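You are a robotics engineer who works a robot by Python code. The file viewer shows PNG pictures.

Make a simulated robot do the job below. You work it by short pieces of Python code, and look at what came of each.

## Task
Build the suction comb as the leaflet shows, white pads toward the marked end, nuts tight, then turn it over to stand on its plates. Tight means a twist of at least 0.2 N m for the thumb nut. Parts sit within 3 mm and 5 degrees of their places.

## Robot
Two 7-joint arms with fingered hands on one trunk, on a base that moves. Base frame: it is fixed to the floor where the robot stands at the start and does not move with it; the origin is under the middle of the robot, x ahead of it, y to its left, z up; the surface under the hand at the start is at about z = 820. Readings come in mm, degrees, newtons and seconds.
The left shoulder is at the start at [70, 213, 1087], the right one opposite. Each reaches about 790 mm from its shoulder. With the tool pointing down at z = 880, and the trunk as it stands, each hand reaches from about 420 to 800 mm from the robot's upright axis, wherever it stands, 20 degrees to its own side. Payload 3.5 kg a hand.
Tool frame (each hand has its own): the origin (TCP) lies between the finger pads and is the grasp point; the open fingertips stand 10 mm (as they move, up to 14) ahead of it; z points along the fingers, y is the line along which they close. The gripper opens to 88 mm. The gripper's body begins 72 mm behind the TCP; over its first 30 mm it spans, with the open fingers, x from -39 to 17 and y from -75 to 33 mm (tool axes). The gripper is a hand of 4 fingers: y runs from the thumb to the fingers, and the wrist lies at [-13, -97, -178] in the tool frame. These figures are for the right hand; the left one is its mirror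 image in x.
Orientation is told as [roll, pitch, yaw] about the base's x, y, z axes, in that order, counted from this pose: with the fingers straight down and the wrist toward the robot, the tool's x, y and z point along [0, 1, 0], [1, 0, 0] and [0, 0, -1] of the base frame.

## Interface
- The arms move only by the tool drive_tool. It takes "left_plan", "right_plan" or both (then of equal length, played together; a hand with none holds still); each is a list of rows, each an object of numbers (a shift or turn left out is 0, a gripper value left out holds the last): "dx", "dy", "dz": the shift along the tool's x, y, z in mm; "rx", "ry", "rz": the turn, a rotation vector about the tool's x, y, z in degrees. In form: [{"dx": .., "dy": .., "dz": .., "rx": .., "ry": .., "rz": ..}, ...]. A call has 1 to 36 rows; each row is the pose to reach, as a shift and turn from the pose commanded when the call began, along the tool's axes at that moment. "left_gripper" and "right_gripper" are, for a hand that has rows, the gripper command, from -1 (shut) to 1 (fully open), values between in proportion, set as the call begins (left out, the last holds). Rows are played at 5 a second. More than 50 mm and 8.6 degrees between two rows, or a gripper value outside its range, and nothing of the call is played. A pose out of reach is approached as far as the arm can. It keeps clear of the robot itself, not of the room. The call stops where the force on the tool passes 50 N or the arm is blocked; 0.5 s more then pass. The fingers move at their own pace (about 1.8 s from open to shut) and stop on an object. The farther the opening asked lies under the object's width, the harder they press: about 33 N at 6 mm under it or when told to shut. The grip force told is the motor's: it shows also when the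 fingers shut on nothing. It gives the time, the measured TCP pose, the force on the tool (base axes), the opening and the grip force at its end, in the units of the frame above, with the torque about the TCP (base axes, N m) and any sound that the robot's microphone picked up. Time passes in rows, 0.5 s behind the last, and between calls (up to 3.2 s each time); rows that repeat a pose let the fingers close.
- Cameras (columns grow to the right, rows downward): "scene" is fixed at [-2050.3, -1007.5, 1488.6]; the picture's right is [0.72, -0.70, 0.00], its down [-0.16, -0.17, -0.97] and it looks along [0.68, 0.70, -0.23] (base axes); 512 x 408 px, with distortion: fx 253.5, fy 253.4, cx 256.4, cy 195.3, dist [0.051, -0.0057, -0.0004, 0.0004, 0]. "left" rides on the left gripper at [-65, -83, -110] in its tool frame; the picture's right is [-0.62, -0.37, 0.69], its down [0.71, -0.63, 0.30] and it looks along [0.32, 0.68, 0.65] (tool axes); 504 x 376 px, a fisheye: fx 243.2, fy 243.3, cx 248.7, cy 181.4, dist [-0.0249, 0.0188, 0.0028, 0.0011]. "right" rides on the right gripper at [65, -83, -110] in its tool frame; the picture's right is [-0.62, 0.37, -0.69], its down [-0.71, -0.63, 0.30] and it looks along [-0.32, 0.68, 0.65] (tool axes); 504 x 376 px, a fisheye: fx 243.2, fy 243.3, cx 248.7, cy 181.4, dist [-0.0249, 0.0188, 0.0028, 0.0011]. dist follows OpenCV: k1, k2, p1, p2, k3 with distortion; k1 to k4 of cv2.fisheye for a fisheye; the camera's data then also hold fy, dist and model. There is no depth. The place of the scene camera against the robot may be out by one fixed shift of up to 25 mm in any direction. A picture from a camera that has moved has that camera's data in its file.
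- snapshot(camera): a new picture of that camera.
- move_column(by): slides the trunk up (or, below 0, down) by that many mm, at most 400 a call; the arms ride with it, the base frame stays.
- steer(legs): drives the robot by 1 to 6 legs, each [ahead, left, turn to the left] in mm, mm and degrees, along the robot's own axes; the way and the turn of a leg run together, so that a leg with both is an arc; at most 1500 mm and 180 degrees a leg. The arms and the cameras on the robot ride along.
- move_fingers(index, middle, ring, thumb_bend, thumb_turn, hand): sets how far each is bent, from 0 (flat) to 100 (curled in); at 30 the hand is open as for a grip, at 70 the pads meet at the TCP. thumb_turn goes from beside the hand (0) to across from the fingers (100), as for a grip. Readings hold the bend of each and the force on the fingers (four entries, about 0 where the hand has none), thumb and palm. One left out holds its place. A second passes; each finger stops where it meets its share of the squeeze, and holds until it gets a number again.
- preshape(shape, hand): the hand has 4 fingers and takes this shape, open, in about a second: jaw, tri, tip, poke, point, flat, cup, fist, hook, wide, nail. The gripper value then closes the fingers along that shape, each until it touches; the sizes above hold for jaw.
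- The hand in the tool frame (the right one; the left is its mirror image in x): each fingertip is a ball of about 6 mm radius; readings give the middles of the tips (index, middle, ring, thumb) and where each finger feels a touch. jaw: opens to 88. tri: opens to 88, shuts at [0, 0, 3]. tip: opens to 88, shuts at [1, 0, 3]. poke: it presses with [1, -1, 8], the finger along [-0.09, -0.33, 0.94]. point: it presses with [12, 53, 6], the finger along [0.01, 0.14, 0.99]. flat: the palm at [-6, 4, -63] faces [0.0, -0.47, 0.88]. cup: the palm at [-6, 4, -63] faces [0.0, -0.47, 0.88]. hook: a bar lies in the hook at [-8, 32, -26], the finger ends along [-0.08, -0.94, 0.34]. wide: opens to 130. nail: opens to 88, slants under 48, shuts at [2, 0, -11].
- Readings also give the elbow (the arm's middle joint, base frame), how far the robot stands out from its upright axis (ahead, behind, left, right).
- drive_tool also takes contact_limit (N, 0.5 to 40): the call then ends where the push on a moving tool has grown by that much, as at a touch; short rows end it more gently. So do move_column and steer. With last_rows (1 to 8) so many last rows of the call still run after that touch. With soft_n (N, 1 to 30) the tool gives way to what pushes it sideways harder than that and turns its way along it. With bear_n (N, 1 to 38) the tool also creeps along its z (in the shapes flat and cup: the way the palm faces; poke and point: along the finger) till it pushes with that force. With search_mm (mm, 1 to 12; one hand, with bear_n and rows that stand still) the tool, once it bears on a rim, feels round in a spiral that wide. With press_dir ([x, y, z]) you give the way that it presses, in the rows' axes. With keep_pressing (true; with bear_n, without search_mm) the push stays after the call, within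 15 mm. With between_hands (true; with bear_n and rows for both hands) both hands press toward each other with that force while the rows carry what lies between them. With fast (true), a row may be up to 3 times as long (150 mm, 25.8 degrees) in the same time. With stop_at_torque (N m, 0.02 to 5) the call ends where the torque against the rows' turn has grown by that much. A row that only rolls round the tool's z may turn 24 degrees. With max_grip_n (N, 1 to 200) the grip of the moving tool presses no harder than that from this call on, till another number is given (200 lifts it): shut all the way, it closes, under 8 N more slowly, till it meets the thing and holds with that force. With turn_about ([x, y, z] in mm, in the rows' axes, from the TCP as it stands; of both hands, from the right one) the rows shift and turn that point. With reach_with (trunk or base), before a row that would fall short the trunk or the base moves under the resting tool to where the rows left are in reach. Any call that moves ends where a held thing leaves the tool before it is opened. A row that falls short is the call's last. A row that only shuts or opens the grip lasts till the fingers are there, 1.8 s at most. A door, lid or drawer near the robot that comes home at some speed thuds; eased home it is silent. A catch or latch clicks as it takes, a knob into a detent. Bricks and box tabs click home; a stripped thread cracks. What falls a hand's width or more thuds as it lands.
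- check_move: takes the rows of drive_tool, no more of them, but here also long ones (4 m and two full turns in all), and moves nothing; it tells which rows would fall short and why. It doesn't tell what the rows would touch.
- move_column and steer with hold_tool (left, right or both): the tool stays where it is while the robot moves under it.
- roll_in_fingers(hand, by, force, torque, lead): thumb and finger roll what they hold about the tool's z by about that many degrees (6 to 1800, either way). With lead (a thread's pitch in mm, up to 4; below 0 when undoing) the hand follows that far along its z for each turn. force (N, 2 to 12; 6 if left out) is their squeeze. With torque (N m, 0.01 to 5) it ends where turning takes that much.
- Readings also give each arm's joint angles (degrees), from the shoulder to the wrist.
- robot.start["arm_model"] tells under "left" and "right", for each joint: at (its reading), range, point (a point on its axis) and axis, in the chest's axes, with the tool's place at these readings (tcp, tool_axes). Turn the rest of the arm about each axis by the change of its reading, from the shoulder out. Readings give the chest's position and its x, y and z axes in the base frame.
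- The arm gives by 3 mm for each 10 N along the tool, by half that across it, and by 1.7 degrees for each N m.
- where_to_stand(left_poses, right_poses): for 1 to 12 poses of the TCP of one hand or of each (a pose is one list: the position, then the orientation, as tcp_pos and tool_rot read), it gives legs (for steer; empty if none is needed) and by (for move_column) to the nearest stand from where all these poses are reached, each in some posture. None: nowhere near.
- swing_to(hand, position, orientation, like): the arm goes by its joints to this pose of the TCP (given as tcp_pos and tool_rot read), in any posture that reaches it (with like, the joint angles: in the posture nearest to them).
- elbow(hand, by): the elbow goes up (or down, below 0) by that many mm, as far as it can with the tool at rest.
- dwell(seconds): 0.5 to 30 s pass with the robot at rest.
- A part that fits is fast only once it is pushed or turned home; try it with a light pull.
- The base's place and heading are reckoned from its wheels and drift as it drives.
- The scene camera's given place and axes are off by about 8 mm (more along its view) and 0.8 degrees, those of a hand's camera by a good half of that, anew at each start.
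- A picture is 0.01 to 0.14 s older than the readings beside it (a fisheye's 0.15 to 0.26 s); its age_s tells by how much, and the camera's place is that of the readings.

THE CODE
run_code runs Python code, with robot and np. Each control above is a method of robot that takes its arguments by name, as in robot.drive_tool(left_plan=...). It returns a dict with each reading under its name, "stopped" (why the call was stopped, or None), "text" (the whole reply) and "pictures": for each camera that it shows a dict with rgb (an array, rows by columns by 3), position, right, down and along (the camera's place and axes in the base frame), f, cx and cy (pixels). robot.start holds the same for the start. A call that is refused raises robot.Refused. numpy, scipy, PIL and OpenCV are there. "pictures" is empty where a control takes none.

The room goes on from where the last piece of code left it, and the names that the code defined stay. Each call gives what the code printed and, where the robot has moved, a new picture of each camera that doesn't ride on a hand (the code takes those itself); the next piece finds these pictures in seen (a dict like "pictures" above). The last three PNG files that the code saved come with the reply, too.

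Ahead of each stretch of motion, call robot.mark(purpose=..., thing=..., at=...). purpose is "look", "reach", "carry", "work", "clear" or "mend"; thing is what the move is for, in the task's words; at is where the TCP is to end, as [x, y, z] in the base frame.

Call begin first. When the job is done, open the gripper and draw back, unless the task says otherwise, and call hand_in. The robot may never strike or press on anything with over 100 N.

Request:
begin()

```text
The code runs in /workdir/runs/start0.
time_s: 0.0
left_tcp_pos: [510.7, -42.4, 1161.7]
left_tool_rot: [0.2, 0.0, 0.0]
left_wrist_force: [0.0, -0.2, -0.1]
left_torque: [0.01, 0.0, 0.01]
left_opening: 87.5
left_finger_force: 0.1
left_shape: jaw
left_bend: [30.0, 30.0, 30.0, 30.0, 97.0]
left_finger forces: [0.1, 0.1, 0.1, 0.1, 0.0, 0.0]
left_fingertips: [[-5.6, 48.4, 3.6], [9.6, 50.1, 3.1], [23.1, 49.8, -0.1], [0.4, -49.4, 1.7]]
left_joint angles: [152.2, -8.3, 60.2, 68.4, 67.5, -35.2, -12.9]
left_elbow: [217.6, 143.7, 1332.3]
right_tcp_pos: [347.9, -441.7, 1084.7]
right_tool_rot: [0.0, 0.1, 0.0]
right_wrist_force: [-0.1, 0.3, 0.3]
right_torque: [0.0, -0.02, 0.0]
right_opening: 87.4
right_finger_force: 0.0
right_shape: jaw
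right_bend: [30.0, 30.0, 30.0, 30.0, 97.0]
right_finger forces: [0.0, 0.0, 0.0, 0.0, 0.0, 0.0]
right_fingertips: [[4.3, 49.3, 2.3], [-8.1, 50.4, 3.2], [-23.4, 50.4, 0.0], [0.0, -50.1, 1.5]]
right_joint angles: [169.8, -1.0, -71.4, 117.1, -54.1, -30.2, -28.7]
right_elbow: [132.9, -232.2, 1373.8]
trunk travel left (down, up): [-650.0, 190.0]
robot x, y, heading: [-1.9, -0.1, -0.0]
stands out: [573.0, 265.0, 272.0, 503.0]
chest position: [1.9, -0.3, 1086.0]
chest axes: [[1.0, 0.0, -0.0022], [0.0, 1.0, 0.0014], [0.0022, -0.0014, 1.0]]
at 0 s; pictures: scene
```

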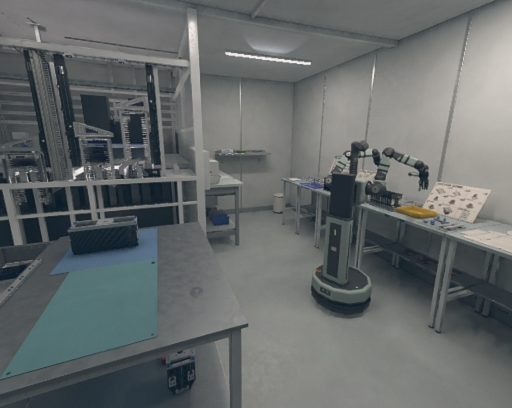

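```python
from PIL import Image
import cv2, os, json
print(robot.start.keys())
def save(p,name,scale=2):
    im=Image.fromarray(p['rgb'])
    im=im.resize((im.width*scale,im.height*scale),Image.LANCZOS)
    im.save(name)
for c in ['left','right','scene']:
    r=robot.snapshot(camera=c)
    p=r['pictures'][c]
    print(c,{k:v for k,v in p.items() if k!='rgb'})
    save(p,c+'.png',2)
print(robot.start['arm_model'])
print(os.getcwd(), os.listdir('.'))
```

```text
dict_keys(['stopped', 'text', 'time_s', 'left_tcp_pos', 'left_tool_rot', 'left_wrist_force', 'left_torque', 'left_opening', 'left_finger_force', 'left_shape', 'left_bend', 'left_finger forces', 'left_fingertips', 'left_joint angles', 'left_elbow', 'right_tcp_pos', 'right_tool_rot', 'right_wrist_force', 'right_torque', 'right_opening', 'right_finger_force', 'right_shape', 'right_bend', 'right_finger forces', 'right_fingertips', 'right_joint angles', 'right_elbow', 'trunk travel left (down, up)', 'robot x, y, heading', 'stands out', 'chest position', 'chest axes', 'pictures', 'arm_model'])
left {'position': array([ 426.5, -109.9, 1271.9]), 'right': array([-0.3706, -0.6179, -0.6934]), 'down': array([-0.6312,  0.7152, -0.3   ]), 'along': array([ 0.6813,  0.3266, -0.6552]), 'f': 243.2, 'cx': 248.7, 'cy': 181.4, 'fy': 243.3, 'dist': array([-0.0249,  0.0188,  0.0028,  0.0011]), 'model': 'fisheye', 'age_s': 0.19}
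right {'position': array([ 265.1, -377.5, 1193.9]), 'right': array([ 0.3694, -0.6204,  0.6919]), 'down': array([-0.6294, -0.7148, -0.3048]), 'along': array([ 0.6837, -0.3229, -0.6546]), 'f': 243.2, 'cx': 248.7, 'cy': 181.4, 'fy': 243.3, 'dist': array([-0.0249,  0.0188,  0.0028,  0.0011]), 'model': 'fisheye', 'age_s': 0.258}
scene {'position': array([-2050.3, -1007.5,  1488.6]), 'right': array([ 0.718 , -0.6961,  0.    ]), 'down': array([-0.1612, -0.1662, -0.9728]), 'along': array([ 0.6772,  0.6985, -0.2315]), 'f': 253.5, 'cx': 256.4, 'cy': 195.3, 'fy': 253.4, 'dist': array([ 0.051 , -0.0057, -0.0004,  0.0004,  0.    ]), 'model': 'radial', 'age_s': 0.059}
{'left': {'at': [152.22, -8.25, 60.21, 68.44, 67.51, -35.17, -12.86], 'range': [[-66.0, 170.0], [-23.0, 147.0], [-147.0, 147.0], [2.0, 144.0], [-84.0, 84.0], [-115.0, 115.0], [-172.0, 172.0]], 'point': [[67.6, 147.0, 0.1], [67.6, 214.5, 0.0], [108.3, 201.9, 77.6], [214.2, 147.6, 248.9], [338.7, -35.8, 277.5], [406.7, -26.5, 254.9], [440.0, -26.6, 211.1]], 'axis': [[0.0, -1.0, 0.0014], [-0.8858, 0.0007, 0.4641], [-0.4593, 0.1422, -0.8768], [0.8018, 0.4912, -0.3403], [0.2867, 0.1834, 0.9403], [0.1777, -0.9747, 0.136], [-0.6043, 0.001, 0.7967]], 'slides': [False, False, False, False, False, False, False], 'tcp': [504.2, -39.3, 77.4], 'tool_axes': [[-0.0003, 1.0, -0.0015], [1.0, 0.0003, 0.0032], [0.0032, -0.0015, -1.0]]}, 'right': {'at': [169.78, -1.05, -71.38, 117.06, -54.07, -30.16, -28.69], 'range': [[-66.0, 170.0], [-23.0, 147.0], [-147.0, 147.0], [2.0, 144.0], [-84.0, 84.0], [-115.0, 115.0], [-172.0, 172.0]], 'point': [[67.6, -143.8, 0.5], [67.6, -211.3, 0.6], [83.1, -209.6, 87.8], [128.5, -232.9, 290.0], [182.2, -433.8, 208.2], [245.3, -451.4, 177.7], [278.6, -451.4, 133.9]], 'axis': [[0.0, -1.0, 0.0014], [0.9845, -0.0003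, -0.1752], [0.1752, 0.0197, 0.9843], [0.932, 0.319, -0.1723], [-0.3004, 0.4135, -0.8595], [-0.3825, -0.8778, -0.2886], [0.6045, -0.0016, -0.7966]], 'slides': [False, False, False, False, False, False, False], 'tcp': [342.8, -439.1, 0.2], 'tool_axes': [[0.0001, 1.0, -0.0019], [1.0, -0.0001, 0.0034], [0.0034, -0.0019, -1.0]]}}
/workdir/runs/start0 ['now.json', '.link', '.new', '.mark', 'scene.png', '.shown', 'printed.txt', 'left.png', 'pics', 'right.png']
at 0 s; pictures: left.png, right.png, scene.png
```

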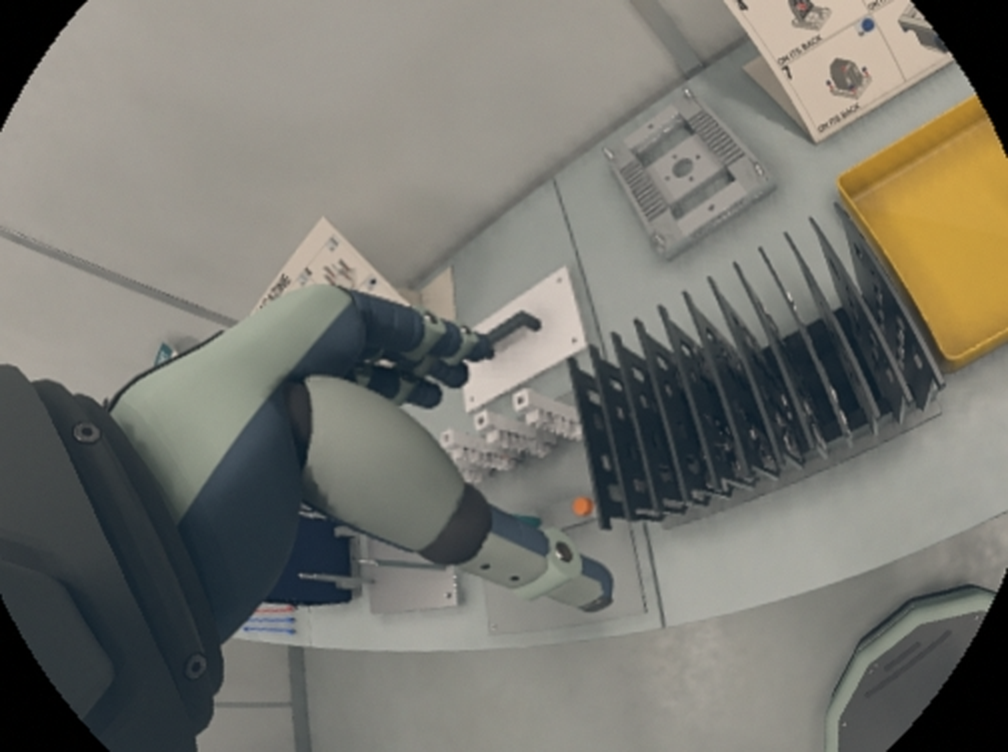

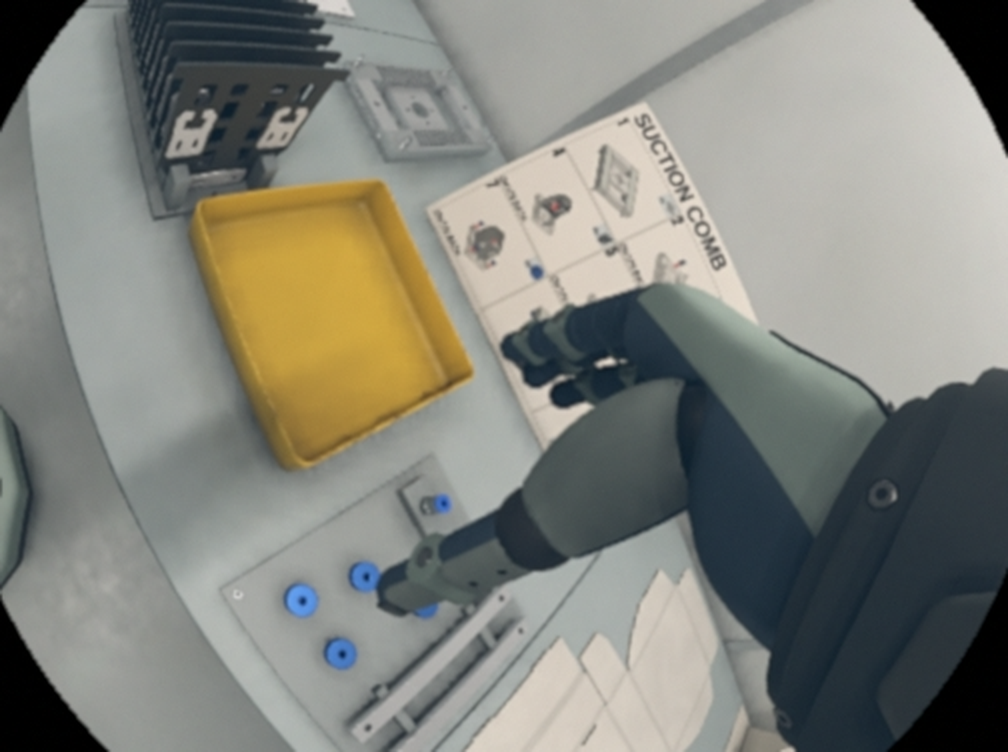

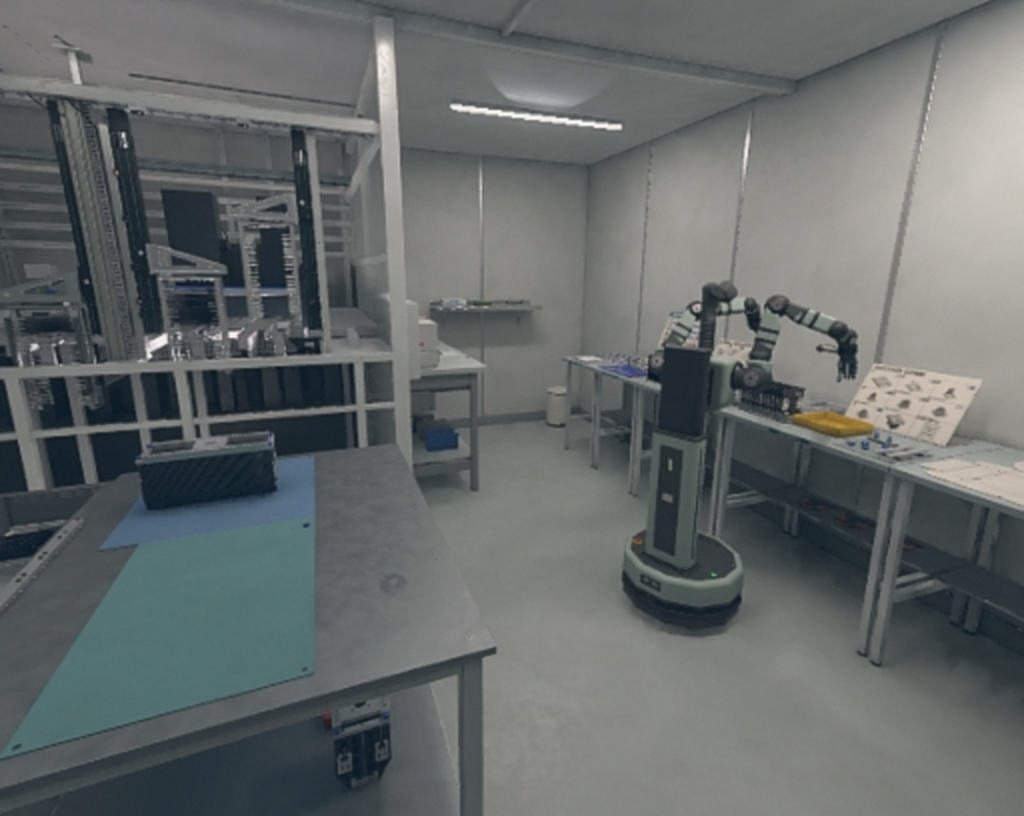

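```python
from scipy.spatial.transform import Rotation as Rot
import pickle
PICS={}
def snap(c,name=None):
    p=robot.snapshot(camera=c)['pictures'][c]
    if name: PICS[name]=p; pickle.dump(p,open(name+'.pkl','wb'))
    return p
def camR(p):
    R=np.array([p['right'],p['down'],p['along']]).T
    u,s,vt=np.linalg.svd(R); return u@vt
def proj(p,P):
    P=np.asarray(P,float); sh=P.shape[:-1]
    X=(P.reshape(-1,3)-p['position'])@camR(p)
    return projd(p,X).reshape(sh+(2,))
def projd(p,X):
    k=p['dist']
    if p['model']=='fisheye':
        r=np.hypot(X[:,0],X[:,1])+1e-12; th=np.arctan2(r,X[:,2])
        td=th*(1+k[0]*th**2+k[1]*th**4+k[2]*th**6+k[3]*th**8)
        td=np.where(th>1.5,10,td)
        x=X[:,0]/r*td;y=X[:,1]/r*td
    else:
        a=X[:,0]/X[:,2];b=X[:,1]/X[:,2];r2=a*a+b*b
        f=1+k[0]*r2+k[1]*r2**2+k[4]*r2**3
        x=a*f+2*k[2]*a*b+k[3]*(r2+2*a*a); y=b*f+k[2]*(r2+2*b*b)+2*k[3]*a*b
    return np.stack([x*p['f']+p['cx'],y*p['fy']+p['cy']],-1)
def ray(p,uv):
    K=np.array([[p['f'],0,p['cx']],[0,p['fy'],p['cy']],[0,0,1.]])
    uv=np.array(uv,float)
    x=(uv[0]-p['cx'])/p['f'];y=(uv[1]-p['cy'])/p['fy']
    if p['model']=='fisheye':
        td=np.hypot(x,y)+1e-12;th=td;k=p['dist']
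        for i in range(30):
            th=td/(1+k[0]*th**2+k[1]*th**4+k[2]*th**6+k[3]*th**8)
        d=np.array([x/td*np.sin(th),y/td*np.sin(th),np.cos(th)])
    else:
        q=cv2.undistortPoints(uv.reshape(1,1,2),K,np.array(p['dist'])).ravel(); d=np.array([q[0],q[1],1]);d/=np.linalg.norm(d)
    return camR(p)@d
def onz(p,uv,z):
    d=ray(p,uv);t=(z-p['position'][2])/d[2];return p['position']+t*d
def tri(obs):
    A=np.zeros((3,3));b=np.zeros(3)
    for p,uv in obs:
        d=ray(p,uv);M=np.eye(3)-np.outer(d,d);A+=M;b+=M@p['position']
    X=np.linalg.solve(A,b)
    return X,[np.round(proj(p,X)-np.array(uv),1) for p,uv in obs]
def remap(p,uv):
    return cv2.remap(p['rgb'],uv[...,0].astype(np.float32),uv[...,1].astype(np.float32),cv2.INTER_CUBIC)
def topview(p,x0,x1,y0,y1,z,s=2,grid=50,name=None,gain=1.0):
    # picture: up = +x, right = -y
    xs=x1-np.arange(int((x1-x0)*s))/s; ys=y1-np.arange(int((y1-y0)*s))/s
    Y,X=np.meshgrid(ys,xs);P=np.stack([X,Y,np.full_like(X,z)],-1)
    im=remap(p,proj(p,P))
    if gain!=1: im=np.clip(255*(im/255.)**(1/gain),0,255).astype(np.uint8)
    im=np.ascontiguousarray(im)
    if grid:
        for x in np.arange(np.ceil(x0/grid)*grid,x1,grid):
            r=int(round((x1-x)*s));cv2.line(im,(0,r),(12,r),(255,0,0),1);cv2.putText(im,str(int(x)),(14,r+4),0,0.4,(255,0,0),1)
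            for y in np.arange(np.ceil(y0/grid)*grid,y1,grid):
                c=int(round((y1-y)*s));cv2.drawMarker(im,(c,r),(255,0,0),cv2.MARKER_CROSS,5,1)
        for y in np.arange(np.ceil(y0/grid)*grid,y1,grid):
            c=int(round((y1-y)*s));cv2.line(im,(c,0),(c,12),(255,0,0),1);cv2.putText(im,str(int(y)),(c-14,24),0,0.4,(255,0,0),1)
    if name: Image.fromarray(im).save(name)
    return im
def virt(p,target,fov=40,size=(900,700),up=(0,0,1),name=None,gain=1.0):
    a=np.asarray(target,float)-p['position'];a/=np.linalg.norm(a)
    r=np.cross(a,up);r/=np.linalg.norm(r);d=np.cross(a,r)
    W,H=size;f=W/2/np.tan(np.radians(fov/2))
    U,V=np.meshgrid(np.arange(W)-W/2,np.arange(H)-H/2)
    D=U[...,None]*r+V[...,None]*d+f*a
    im=remap(p,proj(p,D+p['position']))
    if gain!=1: im=np.clip(255*(im/255.)**(1/gain),0,255).astype(np.uint8)
    if name: Image.fromarray(im).save(name)
    return dict(rgb=im,position=p['position'],right=r,down=d,along=a,f=f,fy=f,cx=W/2,cy=H/2,dist=np.zeros(5),model='radial')
L0=snap('left','L0');R0=snap('right','R0');S0=snap('scene','S0')
topview(L0,250,1000,-500,500,820,1.2,100,'a.png')
topview(R0,200,950,-900,100,820,1.2,100,'b.png')
v=virt(S0,onz(S0,(440,212),850),30,name='c.png')
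```

```text
at 0 s; pictures: a.png, b.png, c.png
```

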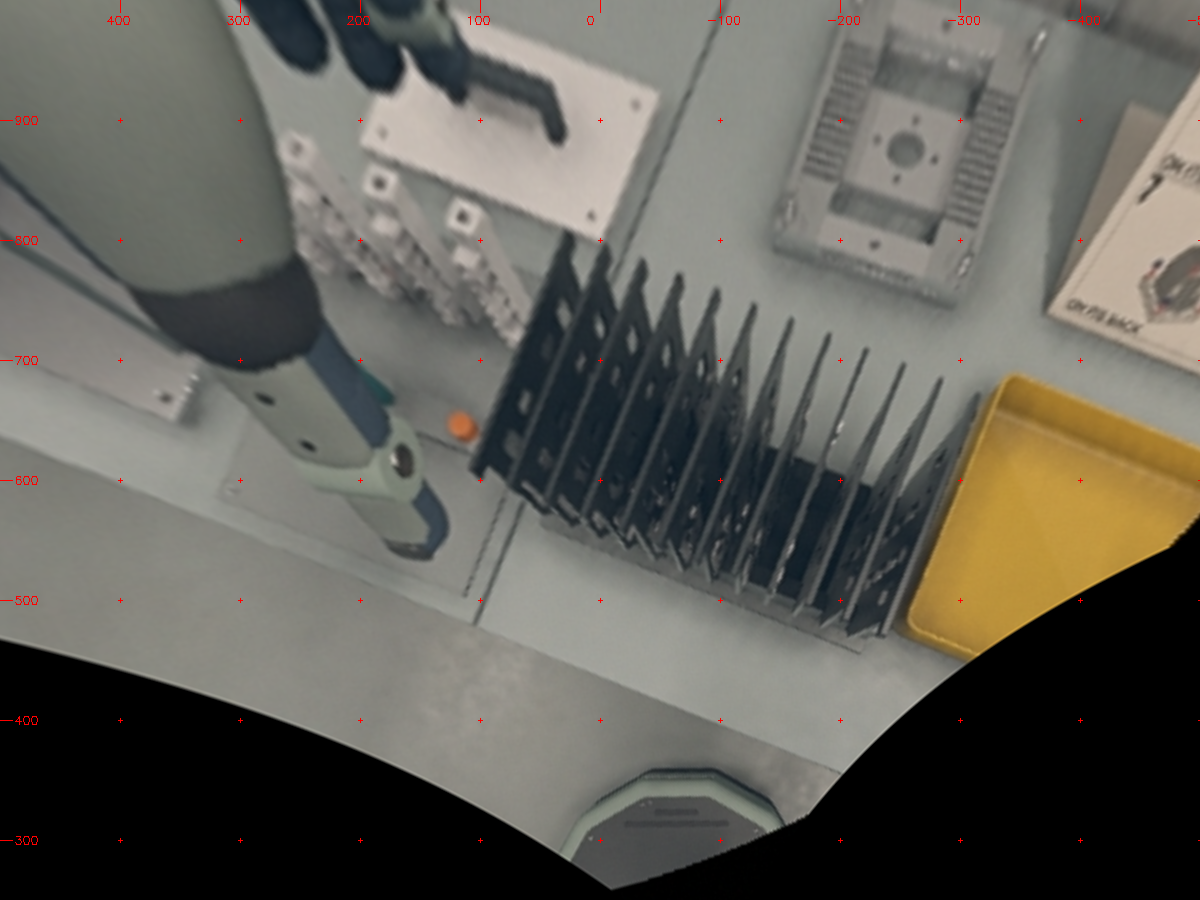

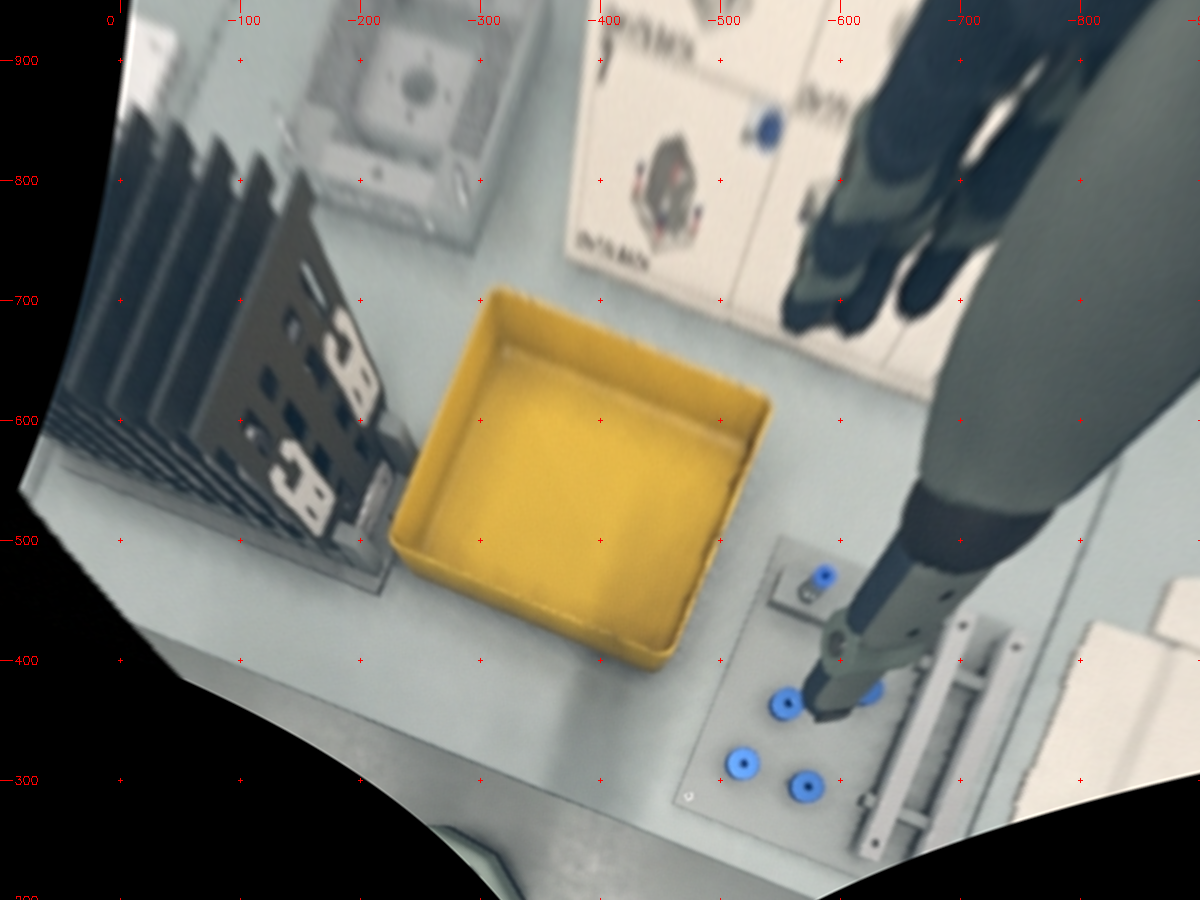

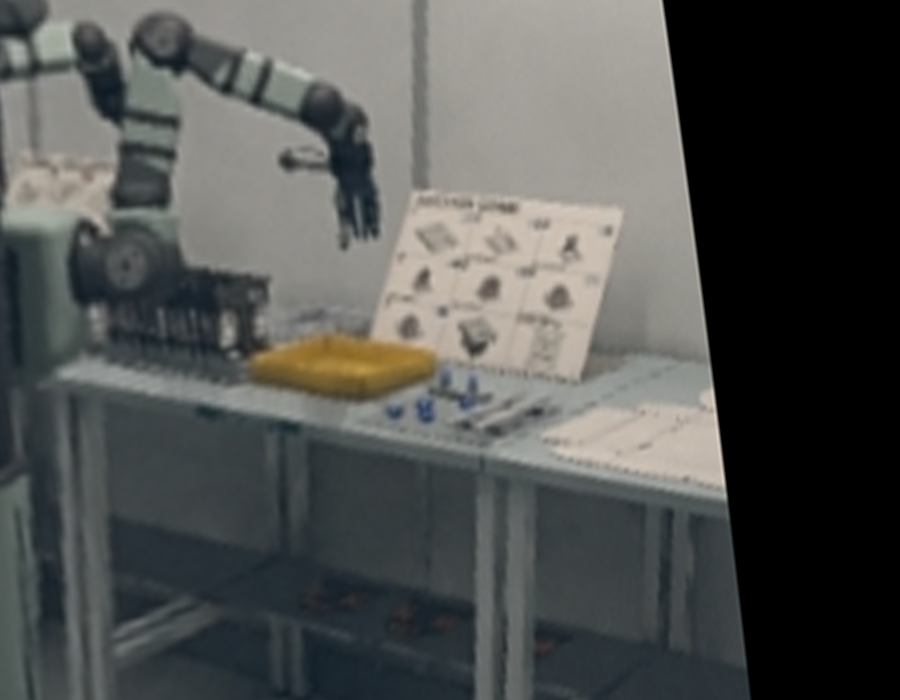

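```python
TL,e=tri([(v,(415,190)),(R0,(645/2-.25,103/2-.25))]);print(TL,e)
BL,e=tri([(L0,(815/2-.25,142/2-.25)),(R0,(428/2-.25,207/2-.25))]);print(BL,e)
print(onz(v,(582,380),822))
print(onz(v,(372,345),822))
virt(R0,(TL+BL)/2+np.array([-50,-130,0]),55,(1100,900),name='a.png')
virt(L0,(TL+BL)/2+np.array([-50,-80,-50]),35,(1100,900),name='b.png')
virt(R0,(560,-150,880),50,(1100,900),name='c.png',gain=1.6)
```

```text
[ 998.37150423 -435.15608903 1042.90384075] [array([ 1.2, -7.9]), array([-4.4,  2. ])]
[ 739.39617624 -371.15320799  822.70658509] [array([-0.1, -0.2]), array([-0.2,  0. ])]
[ 452.46471316 -796.27717803  822.        ]
[ 622.01443272 -429.21280112  822.        ]
at 0 s; pictures: a.png, b.png, c.png
```

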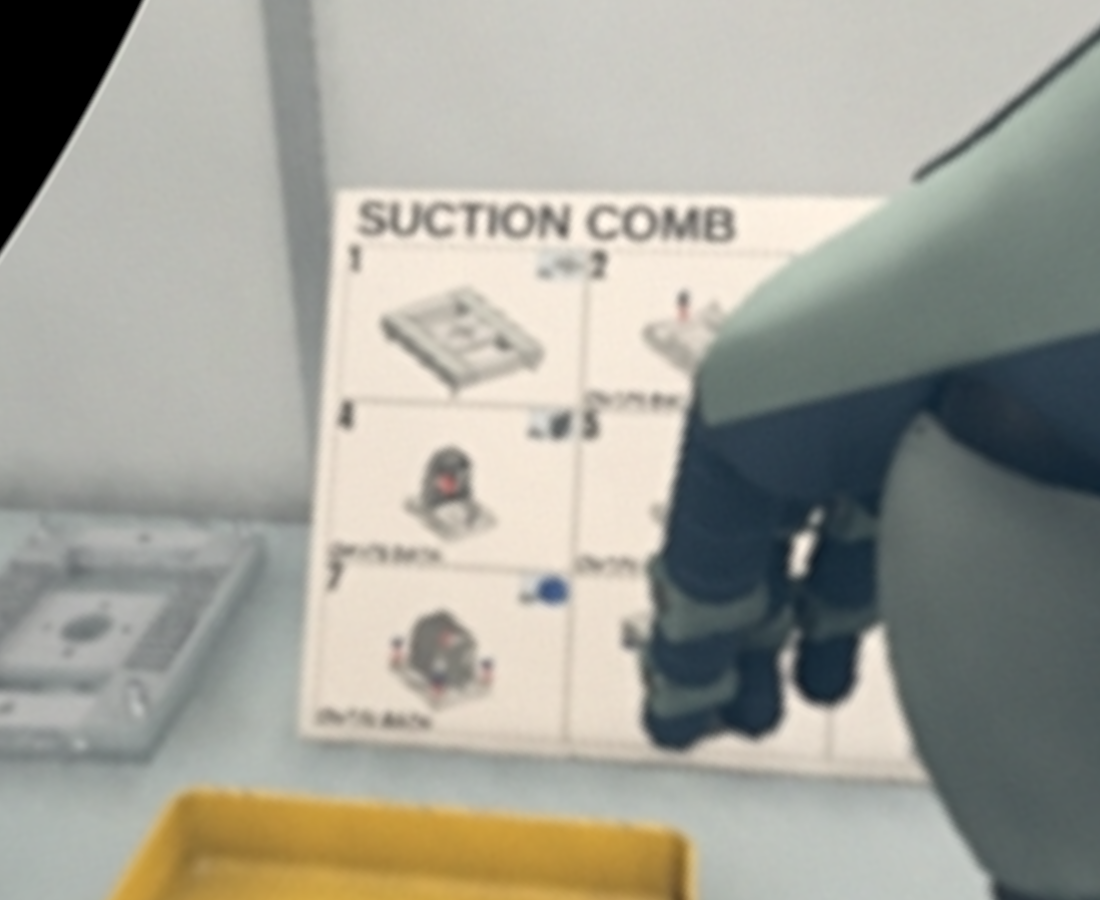

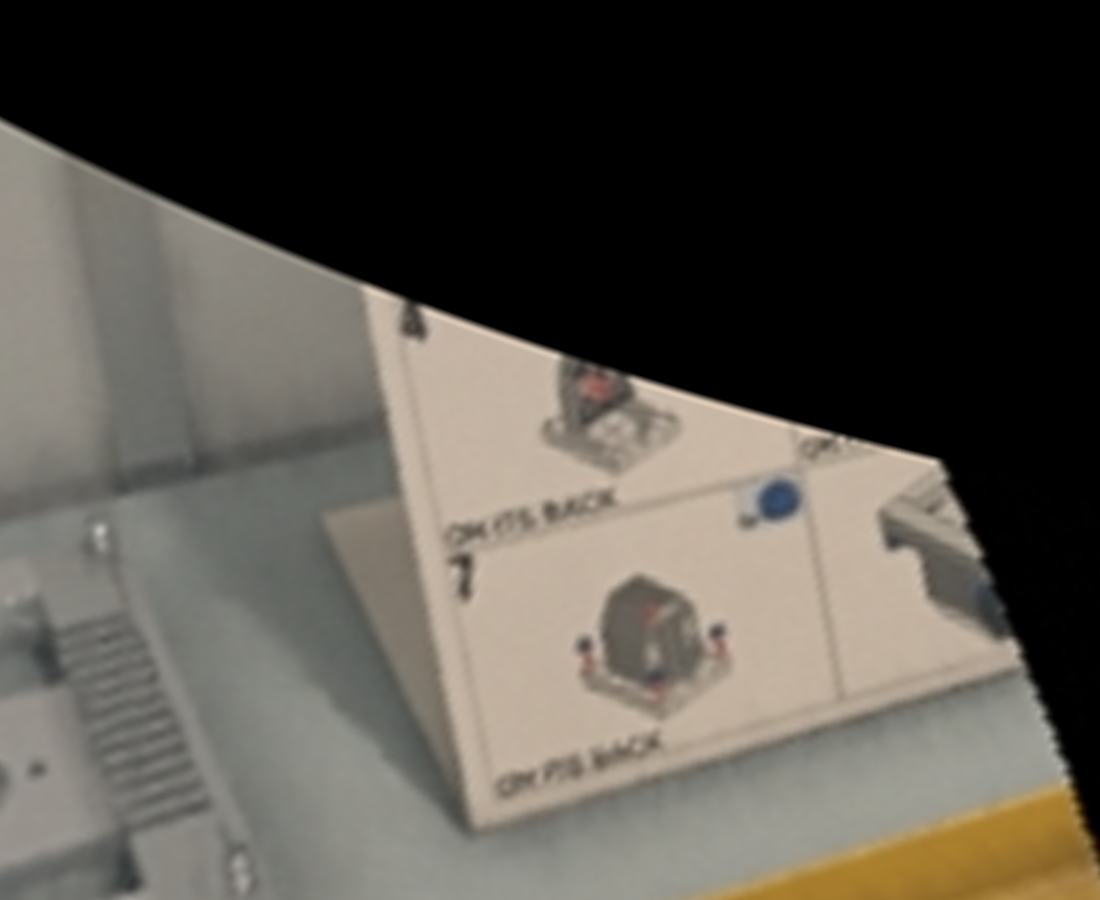

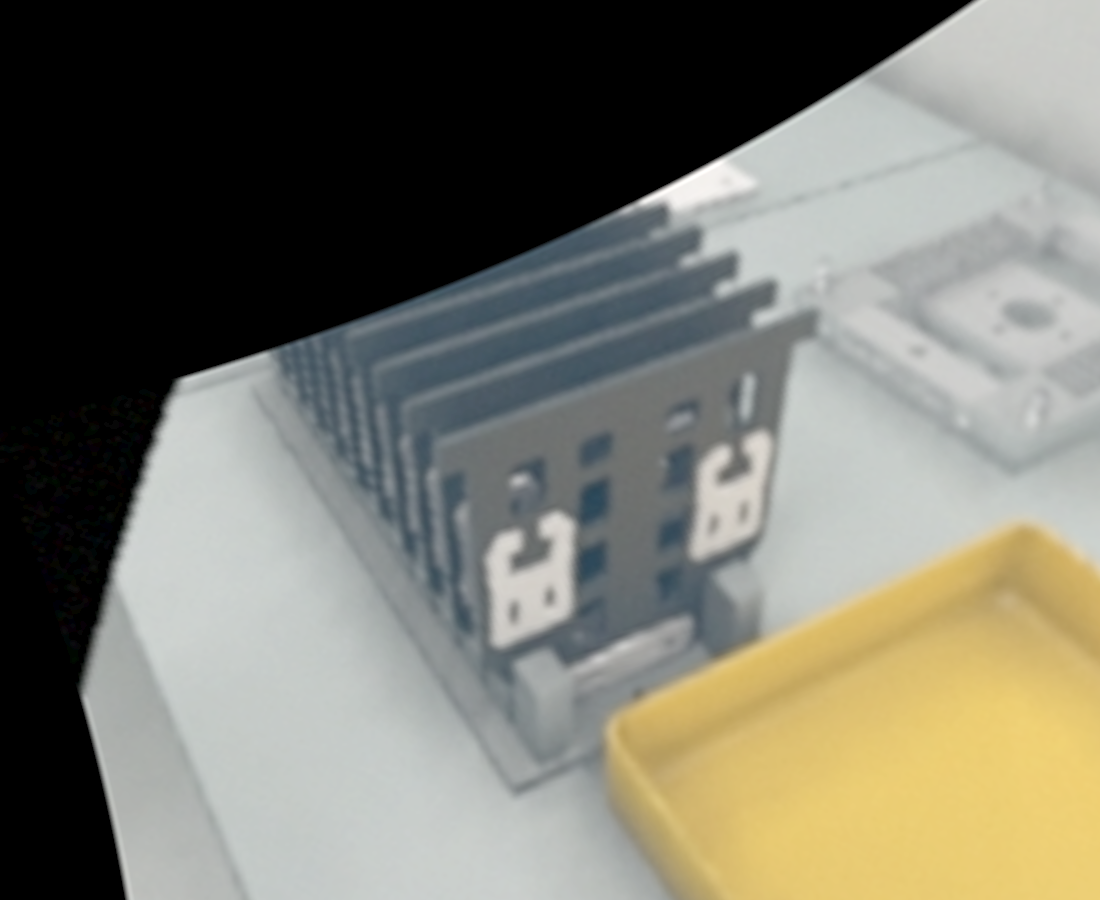

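```python
a1=onz(L0,(320/2,643/2),820);a2=onz(L0,(664/2,628/2),820);a3=onz(L0,(900/2,555/2),820);a4=onz(R0,(40/2,210/2),820);a5=onz(R0,(210/2,660/2),820)
print(a1,a2,a3,a4,a5)
for a,b in[(a1,a3),(a1,a5),(a4,a5)]: print(np.degrees(np.arctan2((a-b)[0],(a-b)[1])))
H=np.radians(-21.7);U=np.array([np.cos(H),np.sin(H),0]);W=np.array([-np.sin(H),np.cos(H),0]);Z=np.array([0,0,1.])
BM=np.array([U,W,Z]).T
def toB(P): return np.asarray(P)@BM
def frB(P): return np.asarray(P,float)@BM.T
d=ray(R0,(645/2-.25,103/2-.25));t=(BL-R0['position'])@W/(d@W);TL=R0['position']+t*d;print('TL',toB(TL),'BL',toB(BL))
for nm,uv in dict(TL=(415,190),TR=(623,208),BR=(582,380)).items():
    d=ray(v,uv);uu=toB(TL)[0] if nm[0]=='T' else toB(BL)[0]
    t=(uu-v['position']@U)/(d@U);print(nm,toB(v['position']+t*d))
print([toB(a).round() for a in (a1,a2,a3,a4,a5)])
print(robot.start['text'][-300:])
```

```text
[755.47215709 773.89118349 820.        ] [477.50025169 105.09727276 820.        ] [ 394.11182072 -110.63433207  820.        ] [ 376.56217767 -148.09934818  820.        ] [ 231.09390118 -484.43782867  820.        ]
22.221772510402946
22.622755336544586
23.388752749489203
TL [ 975.97537607  -71.46119607 1079.70181915] BL [824.22976572 -71.46119607 822.70658509]
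TL [ 975.97537607 -103.816974   1047.71990374]
TR [ 975.97537607 -511.69787151 1049.04529822]
BR [ 824.22976572 -517.94285621  789.54678755]
[array([416., 998., 820.]), array([405., 274., 820.]), array([407.,  43., 820.]), array([405.,   2., 820.]), array([ 394., -365.,  820.])]
, -54.1, -30.2, -28.7]
right_elbow: [132.9, -232.2, 1373.8]
trunk travel left (down, up): [-650.0, 190.0]
robot x, y, heading: [-1.9, -0.1, -0.0]
stands out: [573.0, 265.0, 272.0, 503.0]
chest position: [1.9, -0.3, 1086.0]
chest axes: [[1.0, 0.0, -0.0022], [0.0, 1.0, 0.0014], [0.0022, -0.0014, 1.0]]
at 0 s; pictures: none, as the robot has not moved
```

```python
H=np.radians(-22.3);U=np.array([np.cos(H),np.sin(H),0]);W=np.array([-np.sin(H),np.cos(H),0])
BM=np.array([U,W,Z]).T
R00=np.array([[0,1,0],[1,0,0],[0,0,-1.]]).T
def rpy2R(r): return Rot.from_euler('xyz',r,degrees=True).as_matrix()@R00
def R2rpy(R): return Rot.from_matrix(R@R00.T).as_euler('xyz',degrees=True)
ST=dict(robot.start)
def upd(r):
    global ST
    ST={**ST,**r}; return r
def pose(h): return np.array(ST[h+'_tcp_pos'],float),rpy2R(ST[h+'_tool_rot'])
def show(r,hs=('left','right')):
    print('t',r.get('time_s'),'stopped',r.get('stopped'))
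    for h in hs:
        if h+'_tcp_pos' in r:
            P,R=pose(h)
            print(h,'B',toB(P).round(1),'rpyB',R2rpy(BM.T@R).round(1),'F',toB(r[h+'_wrist_force']).round(1),'T',toB(r[h+'_torque']).round(2),'open',r[h+'_opening'],'grip',r[h+'_finger_force'],'q',r[h+'_joint angles'])
tgt=frB([661,-72,1162])
robot.mark(purpose='reach',thing='the bench with the suction comb parts',at=[float(x) for x in tgt])
r=upd(robot.steer(legs=[[142,-59,-22.3]]))
print(r['text']);show(r)
L1=snap('left','L1');R1=snap('right','R1')
save(L1,'a.png');save(R1,'b.png')
```

```text
time_s: 2.2
left_tcp_pos: [576.9, -320.7, 1160.7]
left_tool_rot: [0.1, 0.1, -22.7]
left_wrist_force: [0.6, 0.1, -0.5]
left_torque: [-0.04, -0.01, 0.01]
left_opening: 87.5
left_finger_force: 0.1
left_shape: jaw
left_bend: [30.0, 30.0, 30.0, 30.0, 97.0]
left_finger forces: [0.1, 0.0, 0.0, 0.0, 0.1, 0.0]
left_fingertips: [[-5.6, 48.4, 3.6], [9.6, 50.1, 3.1], [23.1, 49.8, -0.1], [0.4, -49.4, 1.7]]
left_joint angles: [152.3, -8.3, 60.2, 68.4, 67.5, -35.3, -12.9]
left_elbow: [381.7, -34.0, 1336.0]
right_tcp_pos: [274.1, -626.3, 1083.3]
right_tool_rot: [0.1, 0.1, -22.7]
right_wrist_force: [-0.6, -0.7, 0.7]
right_torque: [-0.02, 0.01, 0.01]
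right_opening: 87.4
right_finger_force: 0.0
right_shape: jaw
right_bend: [30.0, 30.0, 30.0, 30.0, 97.0]
right_finger forces: [0.0, 0.1, 0.1, 0.0, 0.0, 0.1]
right_fingertips: [[4.3, 49.3, 2.3], [-8.1, 50.4, 3.2], [-23.4, 50.4, 0.0], [0.0, -50.1, 1.5]]
right_joint angles: [169.9, -1.1, -71.4, 117.1, -54.1, -30.3, -28.7]
right_elbow: [152.5, -346.8, 1376.0]
trunk travel left (down, up): [-650.0, 190.0]
robot x, y, heading: [126.0, -82.7, -22.4]
stands out: [573.0, 265.0, 272.0, 503.0]
chest position: [126.4, -85.4, 1086.1]
chest axes: [[0.9222, -0.3866, -0.0019], [0.3866, 0.9222, 0.0013], [0.0013, -0.0019, 1.0]]
t 2.2 stopped None
left B [ 655.4  -77.8 1160.7] rpyB [ 0.1  0.1 -0.4] F [ 0.5  0.3 -0.5] T [-0.03 -0.02  0.01] open 87.5 grip 0.1 q [152.3, -8.3, 60.2, 68.4, 67.5, -35.3, -12.9]
right B [ 491.3 -475.4 1083.3] rpyB [ 0.1  0.1 -0.4] F [-0.3 -0.9  0.7] T [-0.02  0.    0.01] open 87.4 grip 0.0 q [169.9, -1.1, -71.4, 117.1, -54.1, -30.3, -28.7]
at 2 s; pictures: scene, a.png, b.png
```

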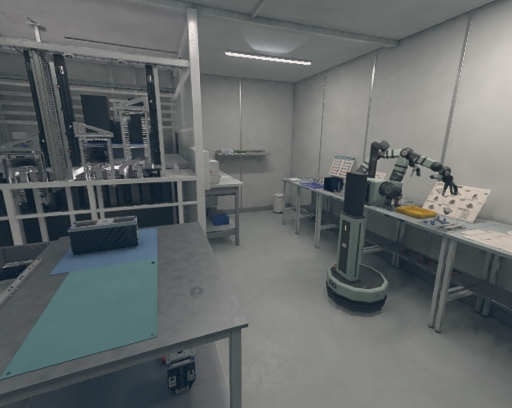

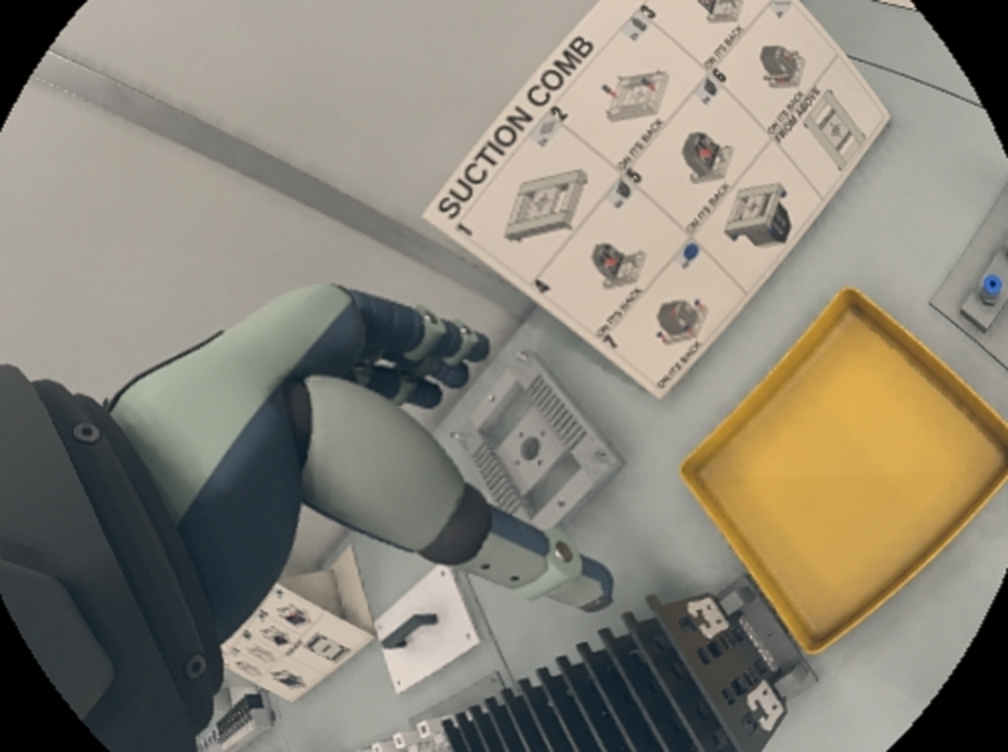

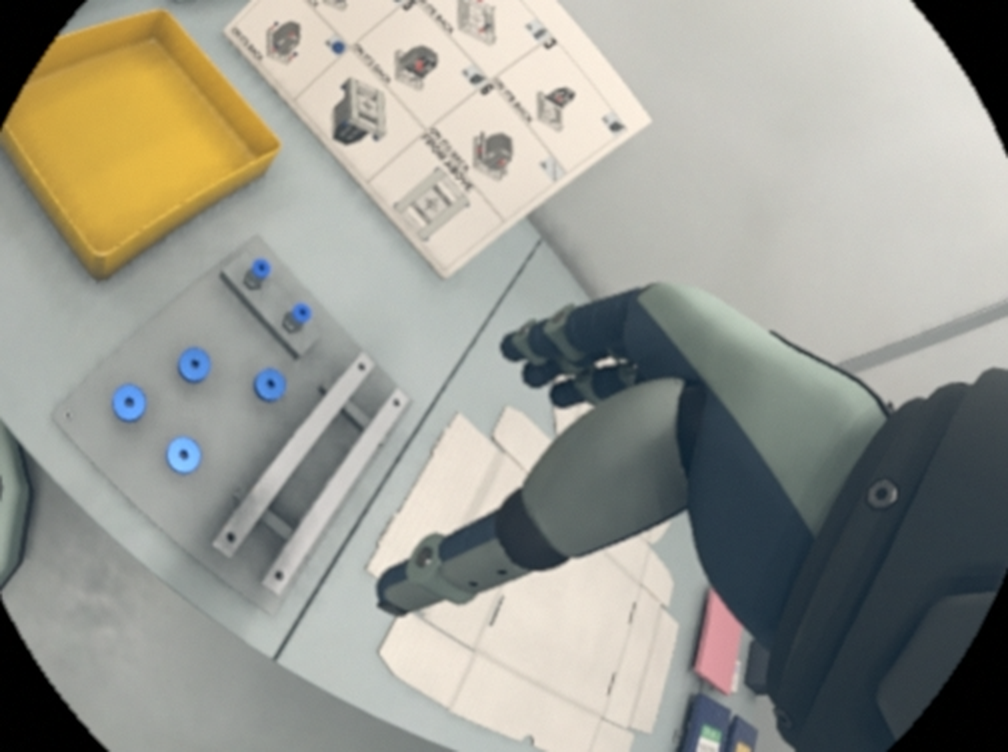

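```python
def Bpic(p):
    q=dict(p)
    for k in('position','right','down','along'): q[k]=toB(p[k])
    return q
def snapB(c,name=None,n=1):
    ps=[robot.snapshot(camera=c)['pictures'][c] for i in range(n)]
    p=Bpic(ps[-1]); 
    if n>1: p['rgb']=np.mean([q['rgb'].astype(float) for q in ps],0).round().astype(np.uint8)
    if name: PICS[name]=p; pickle.dump(p,open(name+'.pkl','wb'))
    return p
L1=snapB('left','L1',6);R1=snapB('right','R1',6);L0b=Bpic(L0);R0b=Bpic(R0)
h=lambda x,y:(x/2-.25,y/2-.25)
cTL,e=tri([(L1,h(423,215)),(R0b,h(645,103))]);print(cTL,e)
cBL,e=tri([(L1,h(661,400)),(R0b,h(428,207)),(L0b,h(815,142)),(R1,h(222,33))]);print(cBL,e)
cBR,e=tri([(L1,h(891,118)),(R1,h(446,278))]);print(cBR,e)
def planeview(p,O,ex,ey,wd,ht,s,name=None,x0=0,y0=0):
    X,Y=np.meshgrid(x0+np.arange(int(wd*s))/s,y0+np.arange(int(ht*s))/s)
    im=remap(p,proj(p,O+X[...,None]*ex+Y[...,None]*ey))
    if name: Image.fromarray(im).save(name)
    return im
lex=(cBR-cBL)/np.linalg.norm(cBR-cBL);ley=(cBL-cTL);ley-=lex*(ley@lex);print(np.linalg.norm(cBR-cBL),np.linalg.norm(ley));ley/=np.linalg.norm(ley)
planeview(L1,cTL,lex,ley,440,310,3,'a.png')
topview(R1,400,800,-680,-280,825,2.5,50,'b.png')
topview(L1,480,1050,-300,300,825,1.8,50,'c.png')
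```

```text
[ 978.36886087  -60.67104715 1079.36113503] [array([ 0., -0.]), array([-0., -0.])]
[823.31250571 -63.21395049 819.98482713] [array([-0.6, -0.9]), array([-1.3,  0.8]), array([0.7, 0.9]), array([ 0.9, -1.5])]
[ 823.75547073 -483.64427098  822.89939137] [array([-0.1, -0.4]), array([-0.4,  0.1])]
420.4406560864367 302.19971982393986
at 2 s; pictures: a.png, b.png, c.png
```

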